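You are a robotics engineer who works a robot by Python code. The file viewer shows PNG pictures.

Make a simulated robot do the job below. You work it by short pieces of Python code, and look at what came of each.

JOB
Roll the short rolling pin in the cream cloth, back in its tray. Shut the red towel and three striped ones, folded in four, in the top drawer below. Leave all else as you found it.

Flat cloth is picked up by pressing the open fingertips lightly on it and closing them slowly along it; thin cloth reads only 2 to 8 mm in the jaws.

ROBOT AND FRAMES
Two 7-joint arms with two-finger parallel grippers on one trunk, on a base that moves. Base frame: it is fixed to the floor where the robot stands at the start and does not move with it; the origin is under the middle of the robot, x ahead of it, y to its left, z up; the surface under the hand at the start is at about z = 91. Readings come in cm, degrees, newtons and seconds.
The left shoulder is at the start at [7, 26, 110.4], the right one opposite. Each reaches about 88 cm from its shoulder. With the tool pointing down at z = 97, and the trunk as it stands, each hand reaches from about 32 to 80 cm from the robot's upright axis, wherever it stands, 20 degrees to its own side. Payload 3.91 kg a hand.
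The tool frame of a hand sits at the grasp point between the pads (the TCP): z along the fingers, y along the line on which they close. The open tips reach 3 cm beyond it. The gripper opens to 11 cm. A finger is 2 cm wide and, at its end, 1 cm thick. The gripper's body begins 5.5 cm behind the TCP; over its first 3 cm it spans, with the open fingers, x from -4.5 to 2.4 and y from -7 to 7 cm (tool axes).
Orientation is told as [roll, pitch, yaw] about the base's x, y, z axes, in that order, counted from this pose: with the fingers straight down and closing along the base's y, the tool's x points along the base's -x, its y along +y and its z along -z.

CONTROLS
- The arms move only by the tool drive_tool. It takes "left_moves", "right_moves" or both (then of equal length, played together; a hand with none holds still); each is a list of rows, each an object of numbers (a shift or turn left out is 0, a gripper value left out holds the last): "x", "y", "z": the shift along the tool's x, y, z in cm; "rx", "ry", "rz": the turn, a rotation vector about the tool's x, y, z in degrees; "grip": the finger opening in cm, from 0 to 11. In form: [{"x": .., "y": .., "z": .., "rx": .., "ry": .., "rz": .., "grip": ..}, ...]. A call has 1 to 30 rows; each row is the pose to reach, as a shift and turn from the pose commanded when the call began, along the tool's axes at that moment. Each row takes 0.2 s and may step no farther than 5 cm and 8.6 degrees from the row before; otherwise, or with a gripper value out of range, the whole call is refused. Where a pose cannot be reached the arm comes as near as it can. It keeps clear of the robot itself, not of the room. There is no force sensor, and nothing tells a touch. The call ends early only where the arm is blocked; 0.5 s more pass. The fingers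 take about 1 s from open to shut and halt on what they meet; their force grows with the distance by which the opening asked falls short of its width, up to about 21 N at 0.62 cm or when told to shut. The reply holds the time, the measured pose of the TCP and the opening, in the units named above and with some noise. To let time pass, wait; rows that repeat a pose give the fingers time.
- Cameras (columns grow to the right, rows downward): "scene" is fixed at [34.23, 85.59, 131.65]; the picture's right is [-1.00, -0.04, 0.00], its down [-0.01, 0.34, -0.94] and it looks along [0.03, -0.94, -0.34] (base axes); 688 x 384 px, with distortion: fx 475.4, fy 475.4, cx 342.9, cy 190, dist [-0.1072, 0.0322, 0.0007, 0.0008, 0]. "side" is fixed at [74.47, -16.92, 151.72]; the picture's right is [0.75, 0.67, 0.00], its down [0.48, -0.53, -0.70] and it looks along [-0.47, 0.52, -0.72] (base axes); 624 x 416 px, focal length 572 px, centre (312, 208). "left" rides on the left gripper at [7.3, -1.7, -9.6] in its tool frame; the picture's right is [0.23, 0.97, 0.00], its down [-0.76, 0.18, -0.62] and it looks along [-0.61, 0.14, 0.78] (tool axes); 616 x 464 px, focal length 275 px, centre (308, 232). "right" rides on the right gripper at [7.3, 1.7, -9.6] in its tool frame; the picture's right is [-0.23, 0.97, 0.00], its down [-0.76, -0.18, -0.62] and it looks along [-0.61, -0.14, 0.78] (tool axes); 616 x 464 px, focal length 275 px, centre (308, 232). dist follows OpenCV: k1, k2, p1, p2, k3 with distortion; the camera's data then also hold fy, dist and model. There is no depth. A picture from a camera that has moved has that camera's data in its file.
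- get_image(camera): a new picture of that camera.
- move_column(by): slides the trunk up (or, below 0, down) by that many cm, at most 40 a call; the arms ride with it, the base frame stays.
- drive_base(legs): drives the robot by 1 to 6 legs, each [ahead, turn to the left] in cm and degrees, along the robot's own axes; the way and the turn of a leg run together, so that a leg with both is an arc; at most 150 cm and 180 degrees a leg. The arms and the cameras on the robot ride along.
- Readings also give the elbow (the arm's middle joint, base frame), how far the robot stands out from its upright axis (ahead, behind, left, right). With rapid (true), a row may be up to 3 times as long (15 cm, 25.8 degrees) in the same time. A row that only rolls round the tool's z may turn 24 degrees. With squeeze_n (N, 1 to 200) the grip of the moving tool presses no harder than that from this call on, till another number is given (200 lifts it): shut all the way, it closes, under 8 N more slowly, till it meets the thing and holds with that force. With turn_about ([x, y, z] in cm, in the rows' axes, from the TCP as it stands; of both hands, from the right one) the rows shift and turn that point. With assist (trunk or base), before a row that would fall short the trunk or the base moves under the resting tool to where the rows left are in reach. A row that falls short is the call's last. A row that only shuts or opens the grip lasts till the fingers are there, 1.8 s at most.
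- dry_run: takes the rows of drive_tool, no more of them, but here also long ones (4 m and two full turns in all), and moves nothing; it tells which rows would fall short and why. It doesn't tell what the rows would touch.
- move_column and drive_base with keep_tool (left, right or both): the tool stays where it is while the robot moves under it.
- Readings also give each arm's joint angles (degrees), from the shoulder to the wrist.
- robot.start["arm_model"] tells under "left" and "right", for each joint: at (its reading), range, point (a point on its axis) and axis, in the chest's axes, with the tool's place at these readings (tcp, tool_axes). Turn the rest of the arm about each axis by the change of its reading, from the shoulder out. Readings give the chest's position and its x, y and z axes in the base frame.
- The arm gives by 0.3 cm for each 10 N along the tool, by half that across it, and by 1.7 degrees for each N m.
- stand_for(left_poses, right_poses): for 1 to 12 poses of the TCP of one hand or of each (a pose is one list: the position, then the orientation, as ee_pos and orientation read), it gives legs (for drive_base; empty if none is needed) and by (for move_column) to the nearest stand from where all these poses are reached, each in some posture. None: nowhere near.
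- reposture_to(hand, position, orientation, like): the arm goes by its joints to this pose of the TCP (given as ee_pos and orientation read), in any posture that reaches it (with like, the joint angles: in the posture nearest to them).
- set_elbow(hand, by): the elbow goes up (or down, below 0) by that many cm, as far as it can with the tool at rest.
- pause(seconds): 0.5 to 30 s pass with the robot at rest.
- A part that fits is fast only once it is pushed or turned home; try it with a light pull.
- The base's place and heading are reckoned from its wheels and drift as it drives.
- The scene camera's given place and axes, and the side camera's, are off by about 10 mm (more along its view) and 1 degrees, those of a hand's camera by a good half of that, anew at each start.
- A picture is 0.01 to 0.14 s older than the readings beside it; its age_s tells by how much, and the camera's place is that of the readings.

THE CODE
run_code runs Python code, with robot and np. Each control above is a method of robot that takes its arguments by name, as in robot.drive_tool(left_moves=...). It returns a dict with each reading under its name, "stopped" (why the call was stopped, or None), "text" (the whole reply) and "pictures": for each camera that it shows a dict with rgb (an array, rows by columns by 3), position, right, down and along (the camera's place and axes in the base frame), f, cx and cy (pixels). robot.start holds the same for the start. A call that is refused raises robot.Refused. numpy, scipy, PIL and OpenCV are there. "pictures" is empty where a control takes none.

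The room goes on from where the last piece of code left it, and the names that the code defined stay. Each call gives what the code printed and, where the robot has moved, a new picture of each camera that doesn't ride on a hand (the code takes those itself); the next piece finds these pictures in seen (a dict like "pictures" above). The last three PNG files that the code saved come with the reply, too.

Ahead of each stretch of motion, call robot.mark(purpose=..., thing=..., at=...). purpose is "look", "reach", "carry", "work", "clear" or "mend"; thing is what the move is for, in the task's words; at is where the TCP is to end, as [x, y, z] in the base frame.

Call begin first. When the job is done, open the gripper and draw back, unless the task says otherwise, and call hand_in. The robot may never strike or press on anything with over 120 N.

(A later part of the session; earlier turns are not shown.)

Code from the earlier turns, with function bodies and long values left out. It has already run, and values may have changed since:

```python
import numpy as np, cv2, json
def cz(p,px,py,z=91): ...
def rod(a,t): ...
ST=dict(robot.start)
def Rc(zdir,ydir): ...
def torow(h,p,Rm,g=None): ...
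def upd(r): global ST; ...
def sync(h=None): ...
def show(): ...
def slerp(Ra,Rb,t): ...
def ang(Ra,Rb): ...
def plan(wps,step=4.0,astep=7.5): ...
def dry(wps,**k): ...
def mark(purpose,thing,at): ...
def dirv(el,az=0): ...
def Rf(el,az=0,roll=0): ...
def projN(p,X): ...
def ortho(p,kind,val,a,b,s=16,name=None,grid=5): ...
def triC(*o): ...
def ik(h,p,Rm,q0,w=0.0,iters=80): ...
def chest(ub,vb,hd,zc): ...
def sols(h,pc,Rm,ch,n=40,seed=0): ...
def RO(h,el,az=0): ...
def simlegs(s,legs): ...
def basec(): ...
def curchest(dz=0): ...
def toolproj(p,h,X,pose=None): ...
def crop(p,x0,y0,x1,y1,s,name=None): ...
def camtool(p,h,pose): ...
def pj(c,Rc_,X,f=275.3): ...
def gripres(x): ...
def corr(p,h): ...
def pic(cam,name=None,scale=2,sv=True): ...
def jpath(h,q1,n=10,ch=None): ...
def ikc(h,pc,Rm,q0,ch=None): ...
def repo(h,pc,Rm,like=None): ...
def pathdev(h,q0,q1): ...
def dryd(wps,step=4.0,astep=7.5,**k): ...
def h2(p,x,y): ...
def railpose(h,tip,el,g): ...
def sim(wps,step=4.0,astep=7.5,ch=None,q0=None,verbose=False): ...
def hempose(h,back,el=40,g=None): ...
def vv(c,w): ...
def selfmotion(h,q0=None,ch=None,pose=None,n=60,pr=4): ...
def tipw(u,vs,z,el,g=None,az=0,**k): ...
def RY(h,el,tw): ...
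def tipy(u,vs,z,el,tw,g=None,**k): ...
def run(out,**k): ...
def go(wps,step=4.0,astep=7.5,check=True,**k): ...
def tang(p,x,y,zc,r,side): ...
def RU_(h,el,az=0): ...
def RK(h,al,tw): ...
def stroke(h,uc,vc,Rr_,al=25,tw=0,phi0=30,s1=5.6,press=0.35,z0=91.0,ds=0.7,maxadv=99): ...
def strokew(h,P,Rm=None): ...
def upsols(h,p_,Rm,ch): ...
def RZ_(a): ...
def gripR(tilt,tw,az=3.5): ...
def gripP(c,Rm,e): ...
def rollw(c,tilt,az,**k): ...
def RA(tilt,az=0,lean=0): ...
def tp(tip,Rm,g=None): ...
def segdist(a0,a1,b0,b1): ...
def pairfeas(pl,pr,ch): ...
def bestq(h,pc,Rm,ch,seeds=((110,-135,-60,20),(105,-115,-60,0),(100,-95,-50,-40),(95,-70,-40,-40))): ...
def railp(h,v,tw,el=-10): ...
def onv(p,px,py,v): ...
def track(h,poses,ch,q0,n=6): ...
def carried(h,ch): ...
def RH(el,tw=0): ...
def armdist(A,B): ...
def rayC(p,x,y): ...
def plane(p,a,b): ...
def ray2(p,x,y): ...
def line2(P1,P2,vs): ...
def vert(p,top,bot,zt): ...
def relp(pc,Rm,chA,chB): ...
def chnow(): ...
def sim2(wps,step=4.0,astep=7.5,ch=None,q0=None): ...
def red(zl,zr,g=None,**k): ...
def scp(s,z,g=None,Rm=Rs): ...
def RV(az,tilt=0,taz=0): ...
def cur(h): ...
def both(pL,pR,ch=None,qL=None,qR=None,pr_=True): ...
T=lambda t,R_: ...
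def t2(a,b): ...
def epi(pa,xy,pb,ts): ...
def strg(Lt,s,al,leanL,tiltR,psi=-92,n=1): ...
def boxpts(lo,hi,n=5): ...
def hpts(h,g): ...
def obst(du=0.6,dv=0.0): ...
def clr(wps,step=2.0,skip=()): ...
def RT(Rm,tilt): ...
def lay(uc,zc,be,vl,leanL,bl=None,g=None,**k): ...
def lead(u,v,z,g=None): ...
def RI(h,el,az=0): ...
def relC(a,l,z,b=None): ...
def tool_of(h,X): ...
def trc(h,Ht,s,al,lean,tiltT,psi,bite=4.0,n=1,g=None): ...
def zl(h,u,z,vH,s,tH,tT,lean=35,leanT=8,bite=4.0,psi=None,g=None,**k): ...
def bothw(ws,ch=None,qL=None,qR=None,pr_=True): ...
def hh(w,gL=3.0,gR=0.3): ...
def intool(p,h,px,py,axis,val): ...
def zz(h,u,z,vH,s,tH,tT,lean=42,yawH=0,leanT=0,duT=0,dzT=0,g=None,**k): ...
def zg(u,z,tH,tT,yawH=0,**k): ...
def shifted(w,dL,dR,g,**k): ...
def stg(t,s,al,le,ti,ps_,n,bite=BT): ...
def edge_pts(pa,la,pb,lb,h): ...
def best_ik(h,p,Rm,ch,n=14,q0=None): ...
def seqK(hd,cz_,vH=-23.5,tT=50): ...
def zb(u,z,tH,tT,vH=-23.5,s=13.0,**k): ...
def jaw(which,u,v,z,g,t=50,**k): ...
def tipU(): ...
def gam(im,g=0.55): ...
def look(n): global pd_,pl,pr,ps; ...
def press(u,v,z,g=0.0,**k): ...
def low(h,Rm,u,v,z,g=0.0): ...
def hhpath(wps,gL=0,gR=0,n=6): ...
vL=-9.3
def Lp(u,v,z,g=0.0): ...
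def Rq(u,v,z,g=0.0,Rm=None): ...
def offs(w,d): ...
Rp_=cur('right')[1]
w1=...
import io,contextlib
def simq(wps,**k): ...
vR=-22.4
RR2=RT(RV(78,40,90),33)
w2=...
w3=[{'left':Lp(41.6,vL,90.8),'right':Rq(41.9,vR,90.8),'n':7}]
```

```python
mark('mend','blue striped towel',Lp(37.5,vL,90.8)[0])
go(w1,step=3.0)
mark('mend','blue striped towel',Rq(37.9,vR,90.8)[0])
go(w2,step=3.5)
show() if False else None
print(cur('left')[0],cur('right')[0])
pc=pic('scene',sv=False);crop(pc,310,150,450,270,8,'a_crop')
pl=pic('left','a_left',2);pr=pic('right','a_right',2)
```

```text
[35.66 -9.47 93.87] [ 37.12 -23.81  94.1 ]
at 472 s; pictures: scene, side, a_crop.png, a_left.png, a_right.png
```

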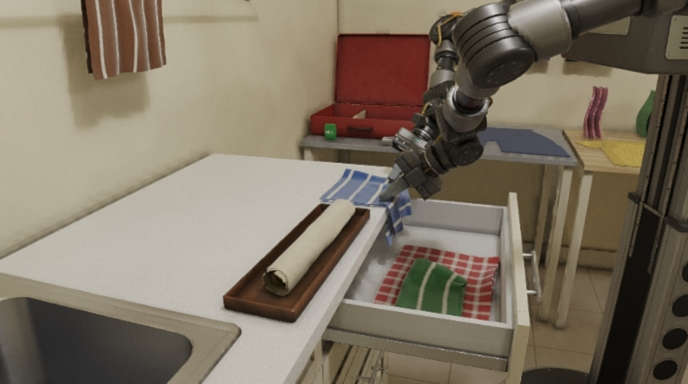

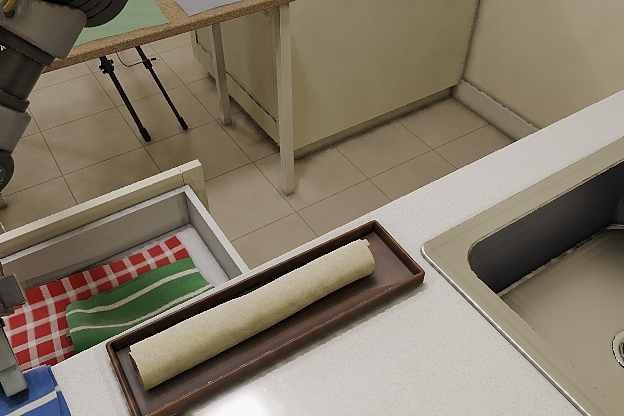

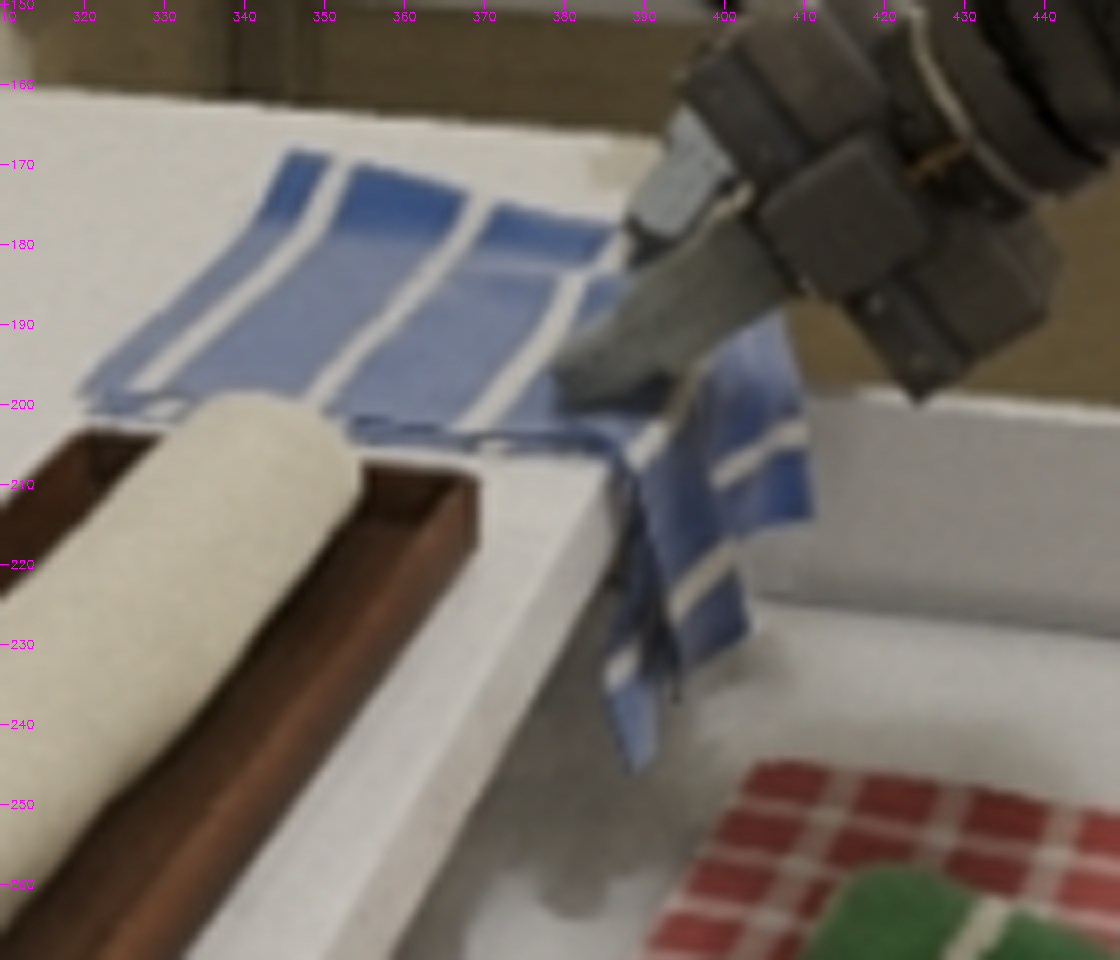

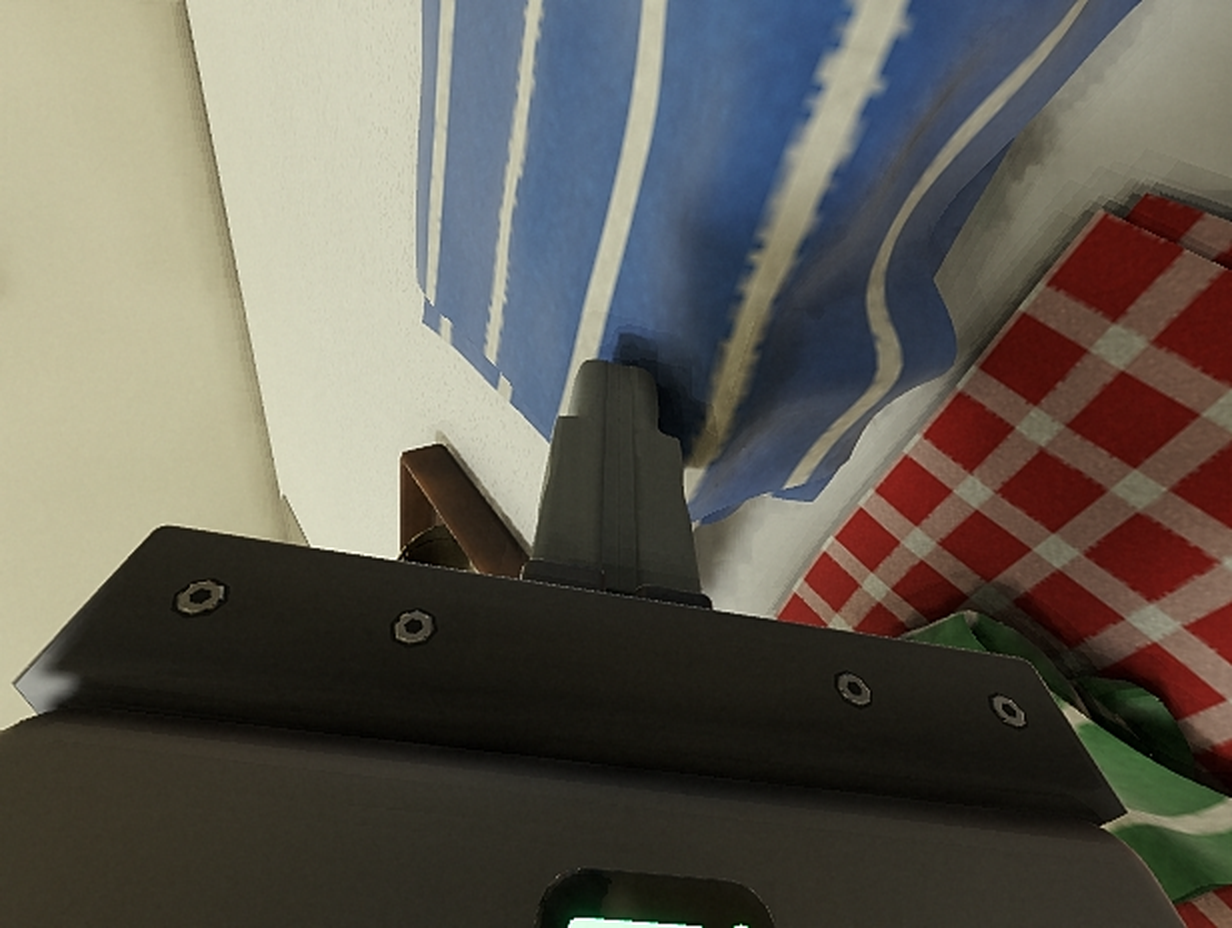

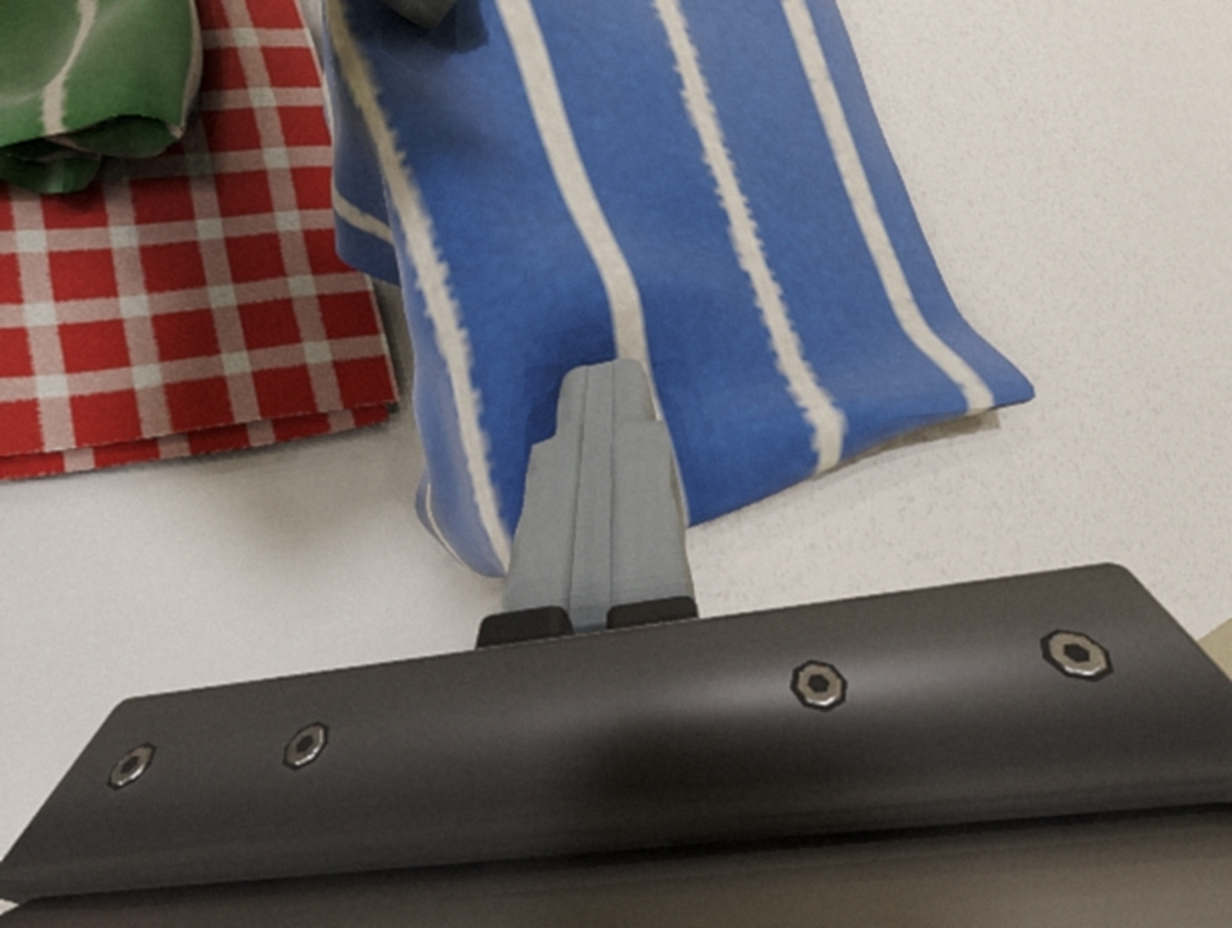

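```python
mark('mend','blue striped towel',Lp(41.6,vL,90.8)[0])
w3=[{'left':Lp(41.7,vL,90.8),'right':Rq(41.9,vR,90.8),'n':8}]
go(w3)
print(cur('left')[0],cur('right')[0])
pc=pic('scene',sv=False);crop(pc,300,150,440,270,8,'a_crop')
pl=pic('left','a_left',2);pr=pic('right','a_right',2)
```

```text
[39.82 -9.5  93.87] [ 41.11 -23.78  94.11]
at 474 s; pictures: scene, side, a_crop.png, a_left.png, a_right.png
```

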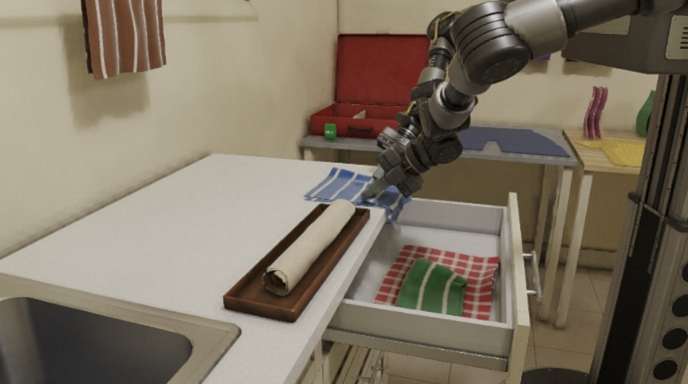

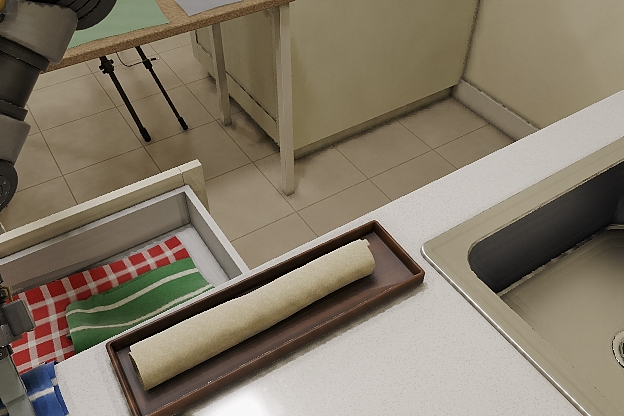

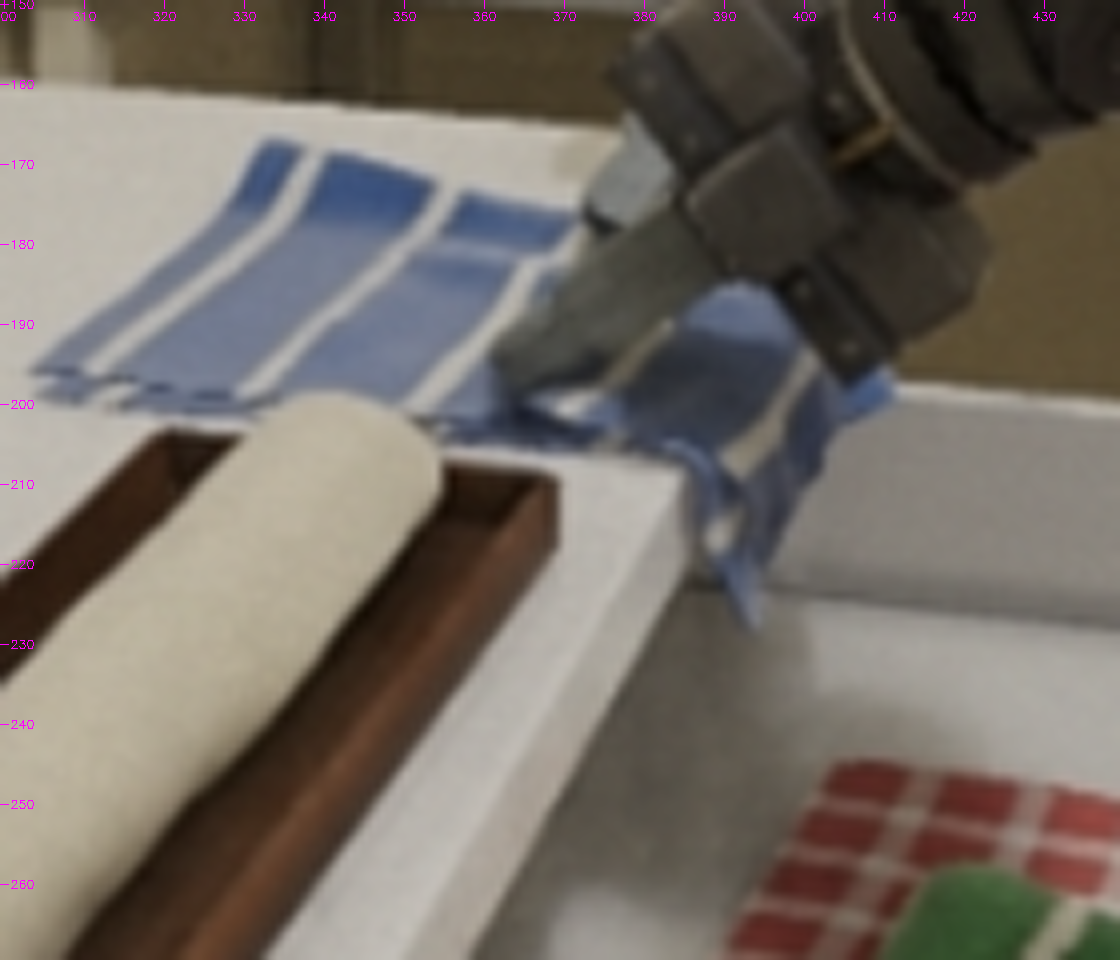

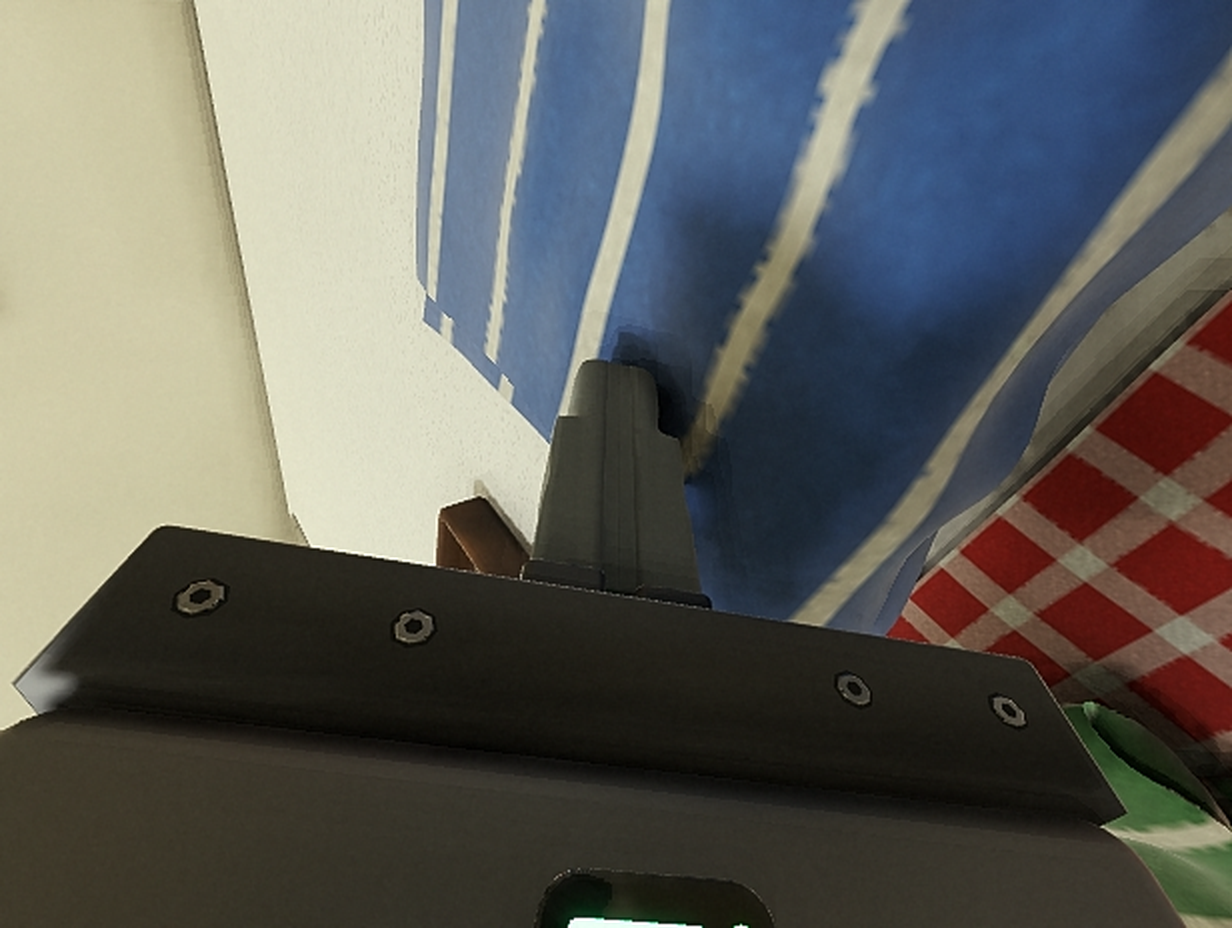

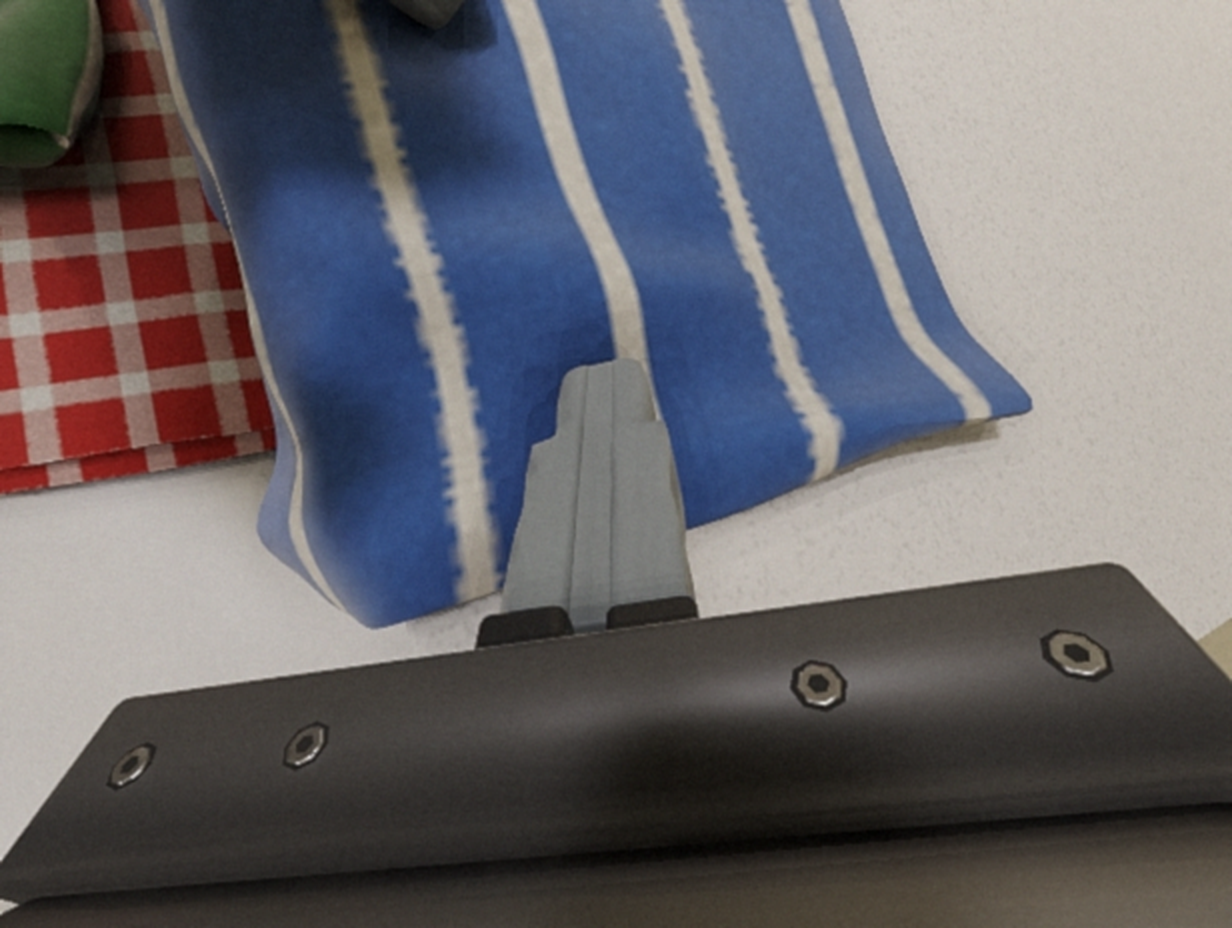

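```python
def onv(p,px,py,v):
    a=np.array(cz(p,px,py,91.0));b=np.array(cz(p,px,py,80.0))
    if len(a)==2: a=np.append(a,91.0);b=np.append(b,80.0)
    t=(v-a[1])/(b[1]-a[1]);return a+(b-a)*t
print(cz(pc,385,208,91))
for px,py in [(385,208),(394,228),(396,222),(304,199),(304,196)]: print(px,py,onv(pc,px,py,-6.5))
print(onv(pc,411,199,-24.5))
crop(pc,370,180,420,240,20,'a_crop')
ps=pic('side',sv=False);crop(ps,0,340,100,416,12,'a_side')
```

```text
[31.45 -7.54 91.  ]
385 208 [31.23 -6.5  91.43]
394 228 [28.98 -6.5  86.77]
396 222 [28.58 -6.5  88.32]
304 199 [50.95 -6.5  91.35]
304 196 [50.93 -6.5  92.11]
[ 28.21 -24.5   87.41]
at 474 s; pictures: a_crop.png, a_side.png
```

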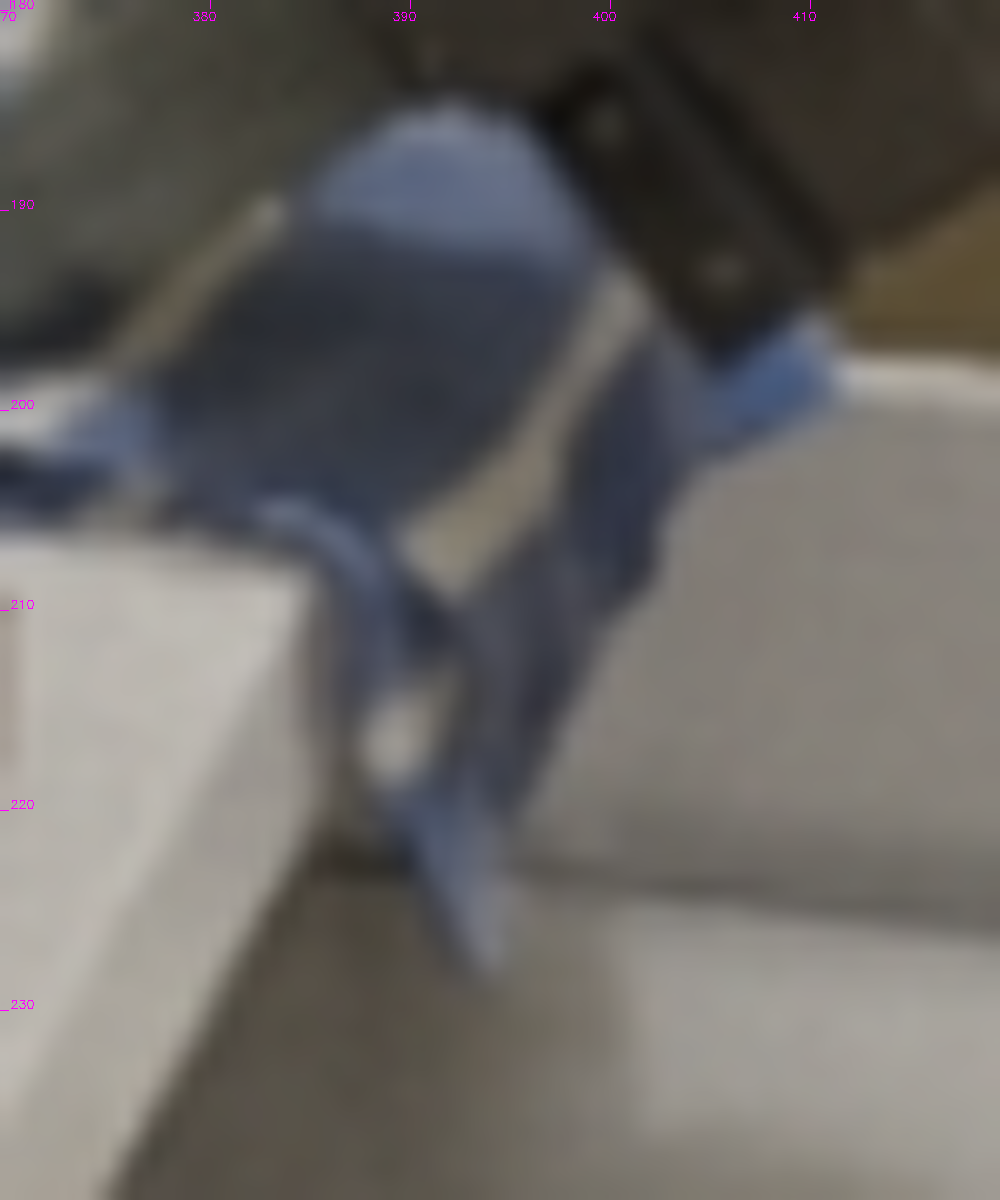

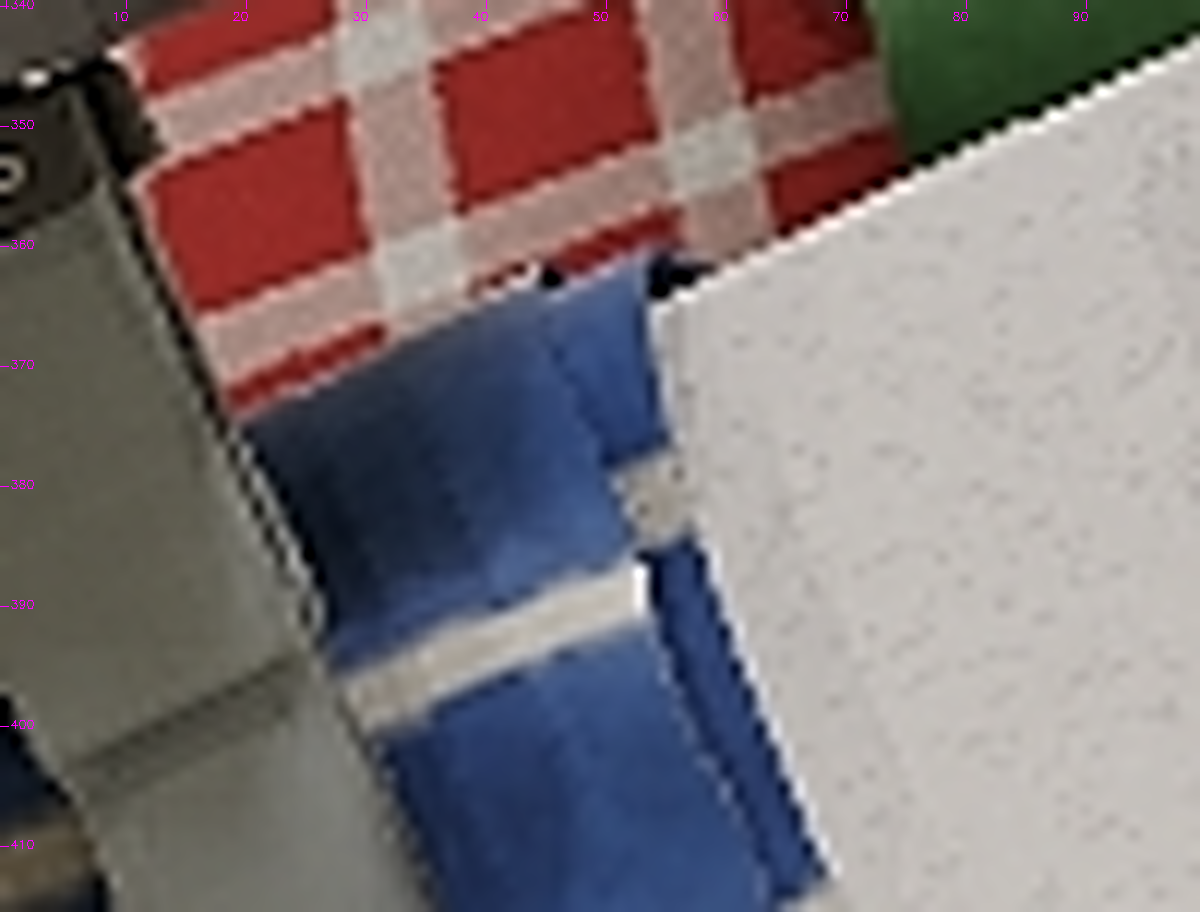

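```python
mark('mend','blue striped towel',Lp(43.0,vL,90.8)[0])
go([{'left':Lp(43.1,vL,90.8),'right':Rq(43.1,vR,90.8),'n':3}])
print(cur('left')[0],cur('right')[0])
pc=pic('scene',sv=False);crop(pc,360,170,420,240,16,'a_crop')
pl=pic('left','a_left',2);pr=pic('right','a_right',2)
```

```text
[41.24 -9.45 93.88] [ 42.21 -23.79  94.11]
at 476 s; pictures: scene, side, a_crop.png, a_left.png, a_right.png
```

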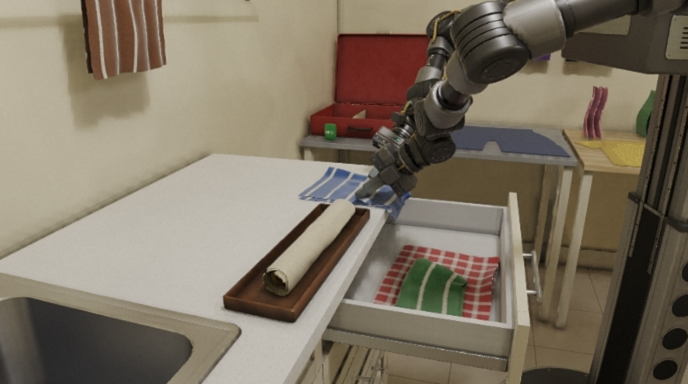

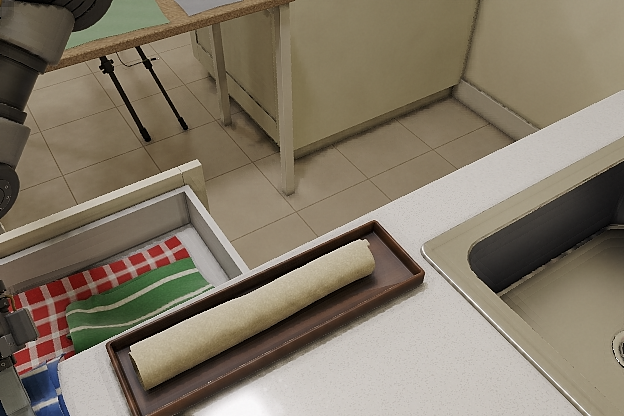

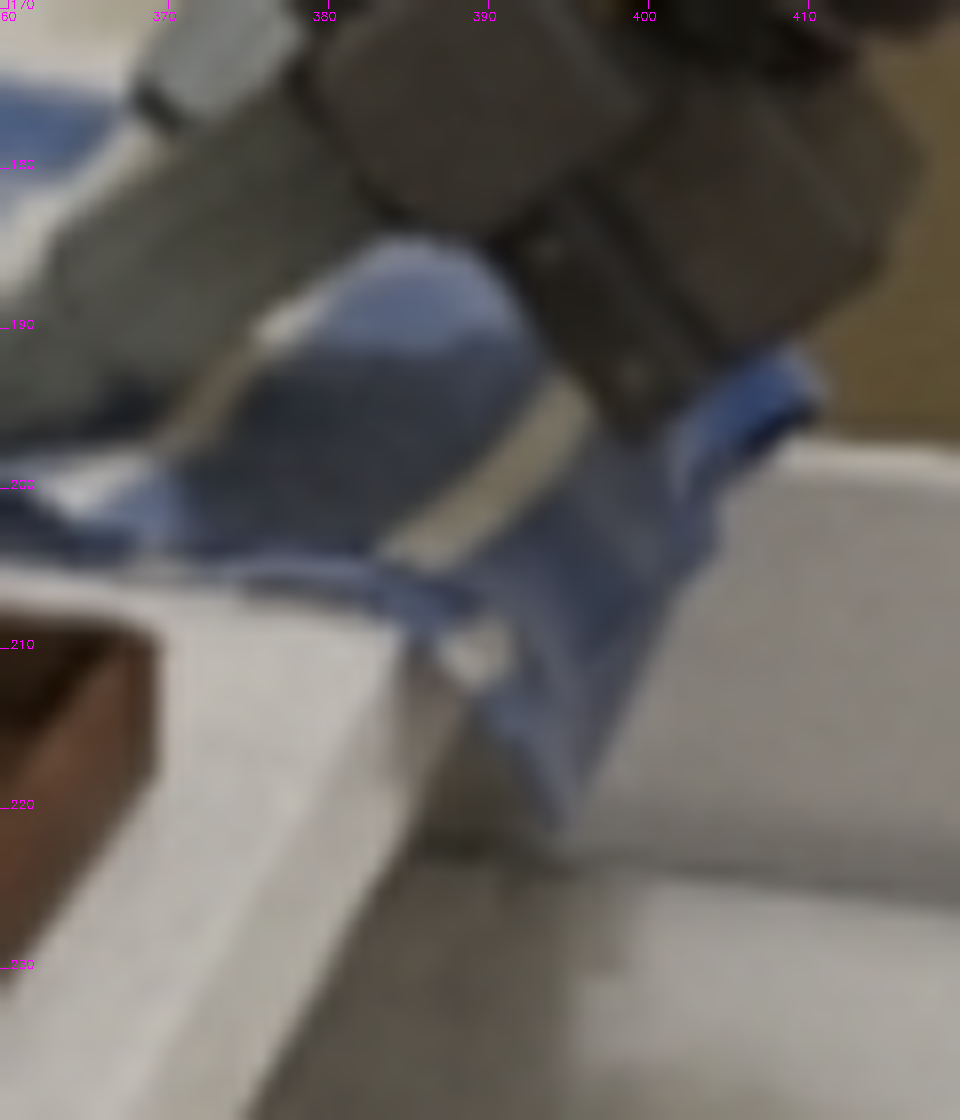

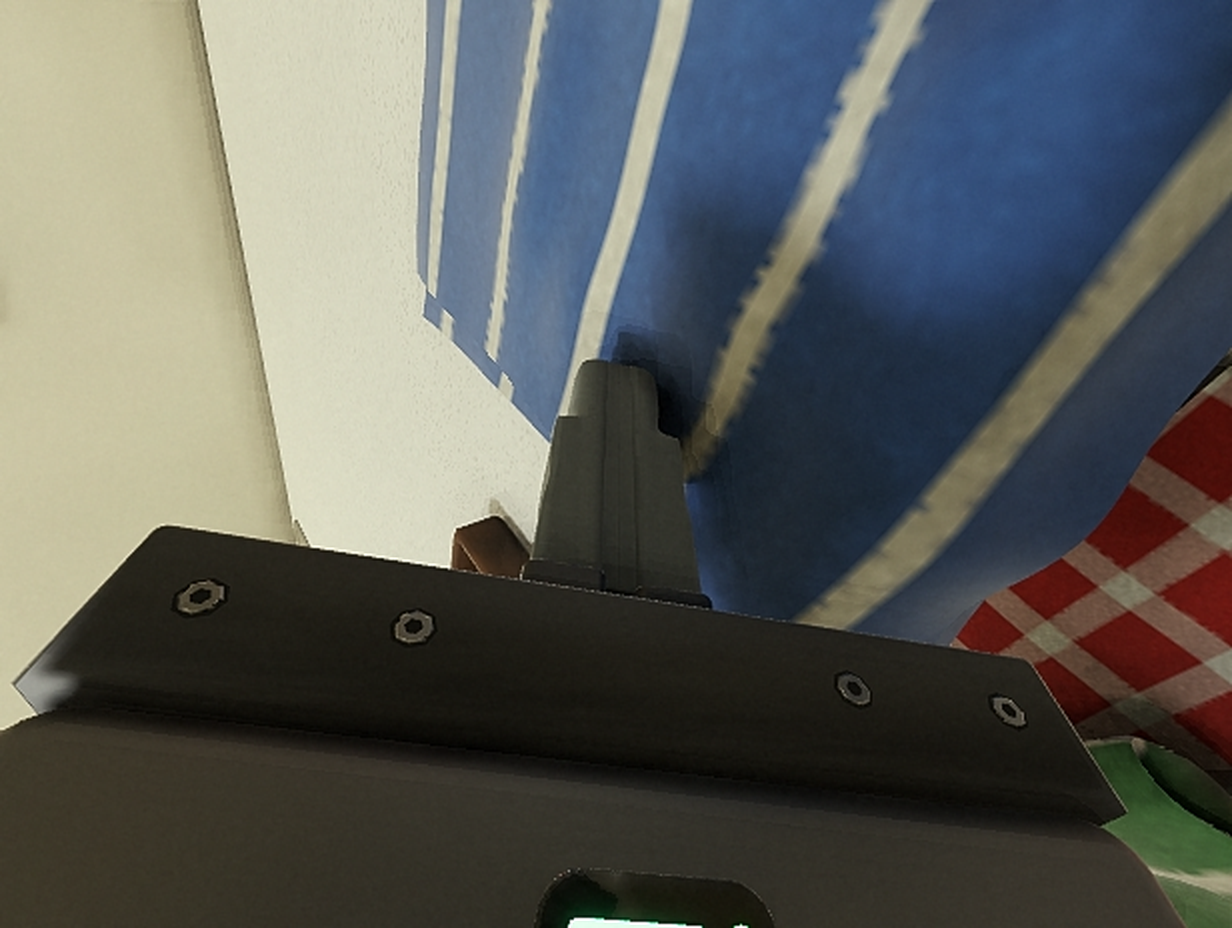

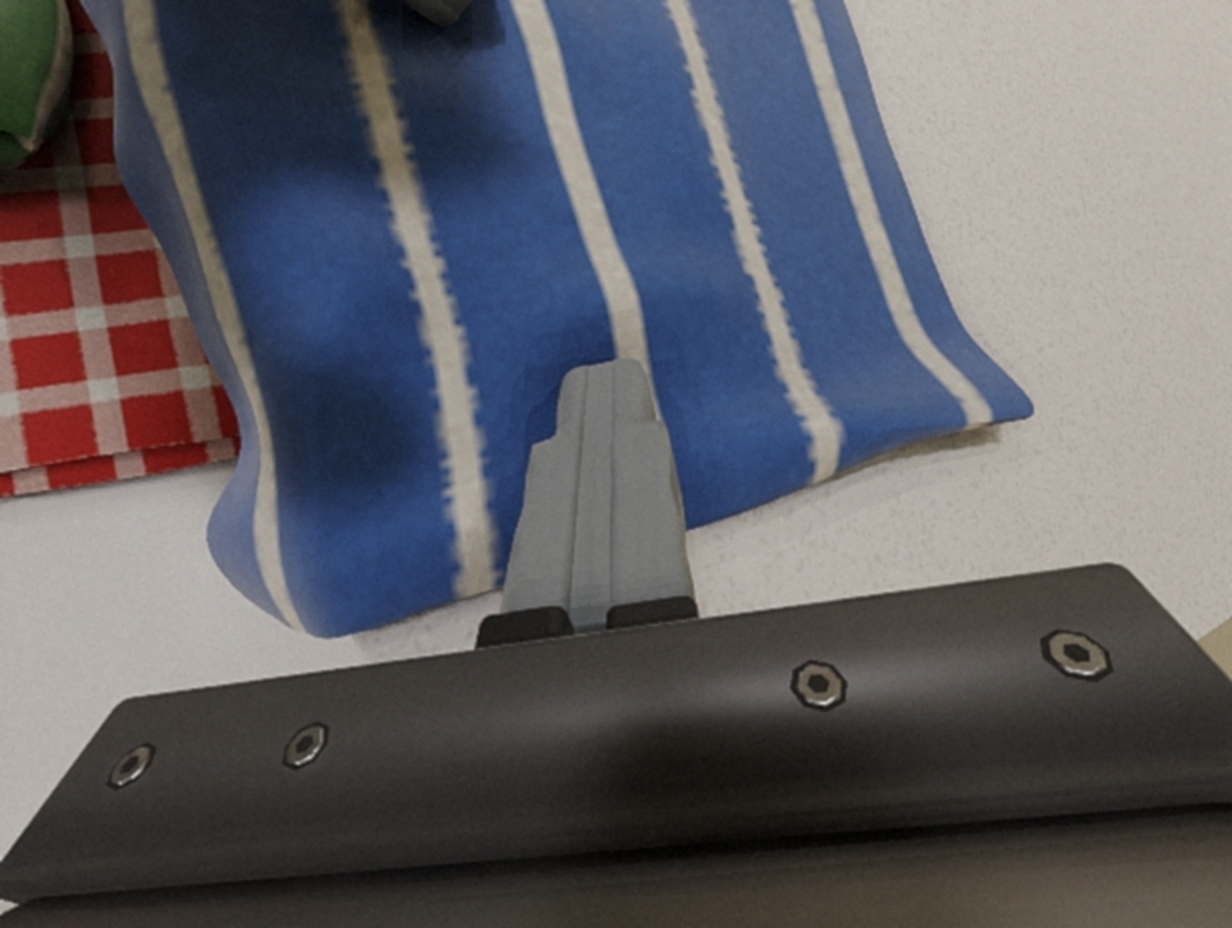

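```python
print(jaw('L',30.5,vL,87.0,8.0))
wa=[{'left':offs(Lp(43.1,vL,90.8),(-1.0,0,1.6)),'n':2},
    jaw('L',35.5,vL,94.0,2.0),
    jaw('L',31.2,vL,91.5,6.0),
    jaw('L',30.6,vL,87.6,8.0),
    jaw('L',31.6,vL,86.2,8.0)]
wb=[jaw('L',35.4,vL,85.9,8.0),jaw('L',34.7,vL,87.3,6.8),jaw('L',34.25,vL,89.3,4.6),jaw('L',34.7,vL,91.0,2.2),jaw('L',34.9,vL,91.4,0.0)]
print(np.array(hhpath(wa+wb,8,0)))
clr(wa+wb)
print(simq(wa+wb))
```

```text
{'left': (array([30.77, -9.3 , 91.99]), array([[-0.27, -0.62,  0.74],
       [-0.96,  0.17, -0.2 ],
       [ 0.  , -0.77, -0.64]]), 8.0)}
[2.8 3.1 7.4 8.4 7.6 5.9 6.  6.6 7.2 7.6]
left clear {'counter': (np.float64(0.4), 0)} of 17
left n 12 err 0.0 margin 13 minz elb 126 w5 110 end [  72    1 -130   93  -19  -65 -129] elb [ 16.  13. 127.]
right n 12 err 0.0 margin 26 minz elb 127 w5 110 end [  67   39 -121   94    9  -22 -133] elb [ 30. -59. 127.]
arm dist [15, 15, 15, 17, 18, 18, 18, 16, 16, 17, 17, 17]
at 476 s; pictures: none, as the robot has not moved
```

```python
mark('reach','blue striped towel',wa[-1]['left'][0])
go(wa,step=3.0)
print(cur('left')[0],ST['left_gripper_width'])
pc=pic('scene',sv=False);crop(pc,360,160,440,240,14,'a_crop')
pl=pic('left','a_left',2);pr=pic('right','a_right',2)
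```

```text
[31.72 -9.41 91.39] 8.03
at 479 s; pictures: scene, side, a_crop.png, a_left.png, a_right.png
```

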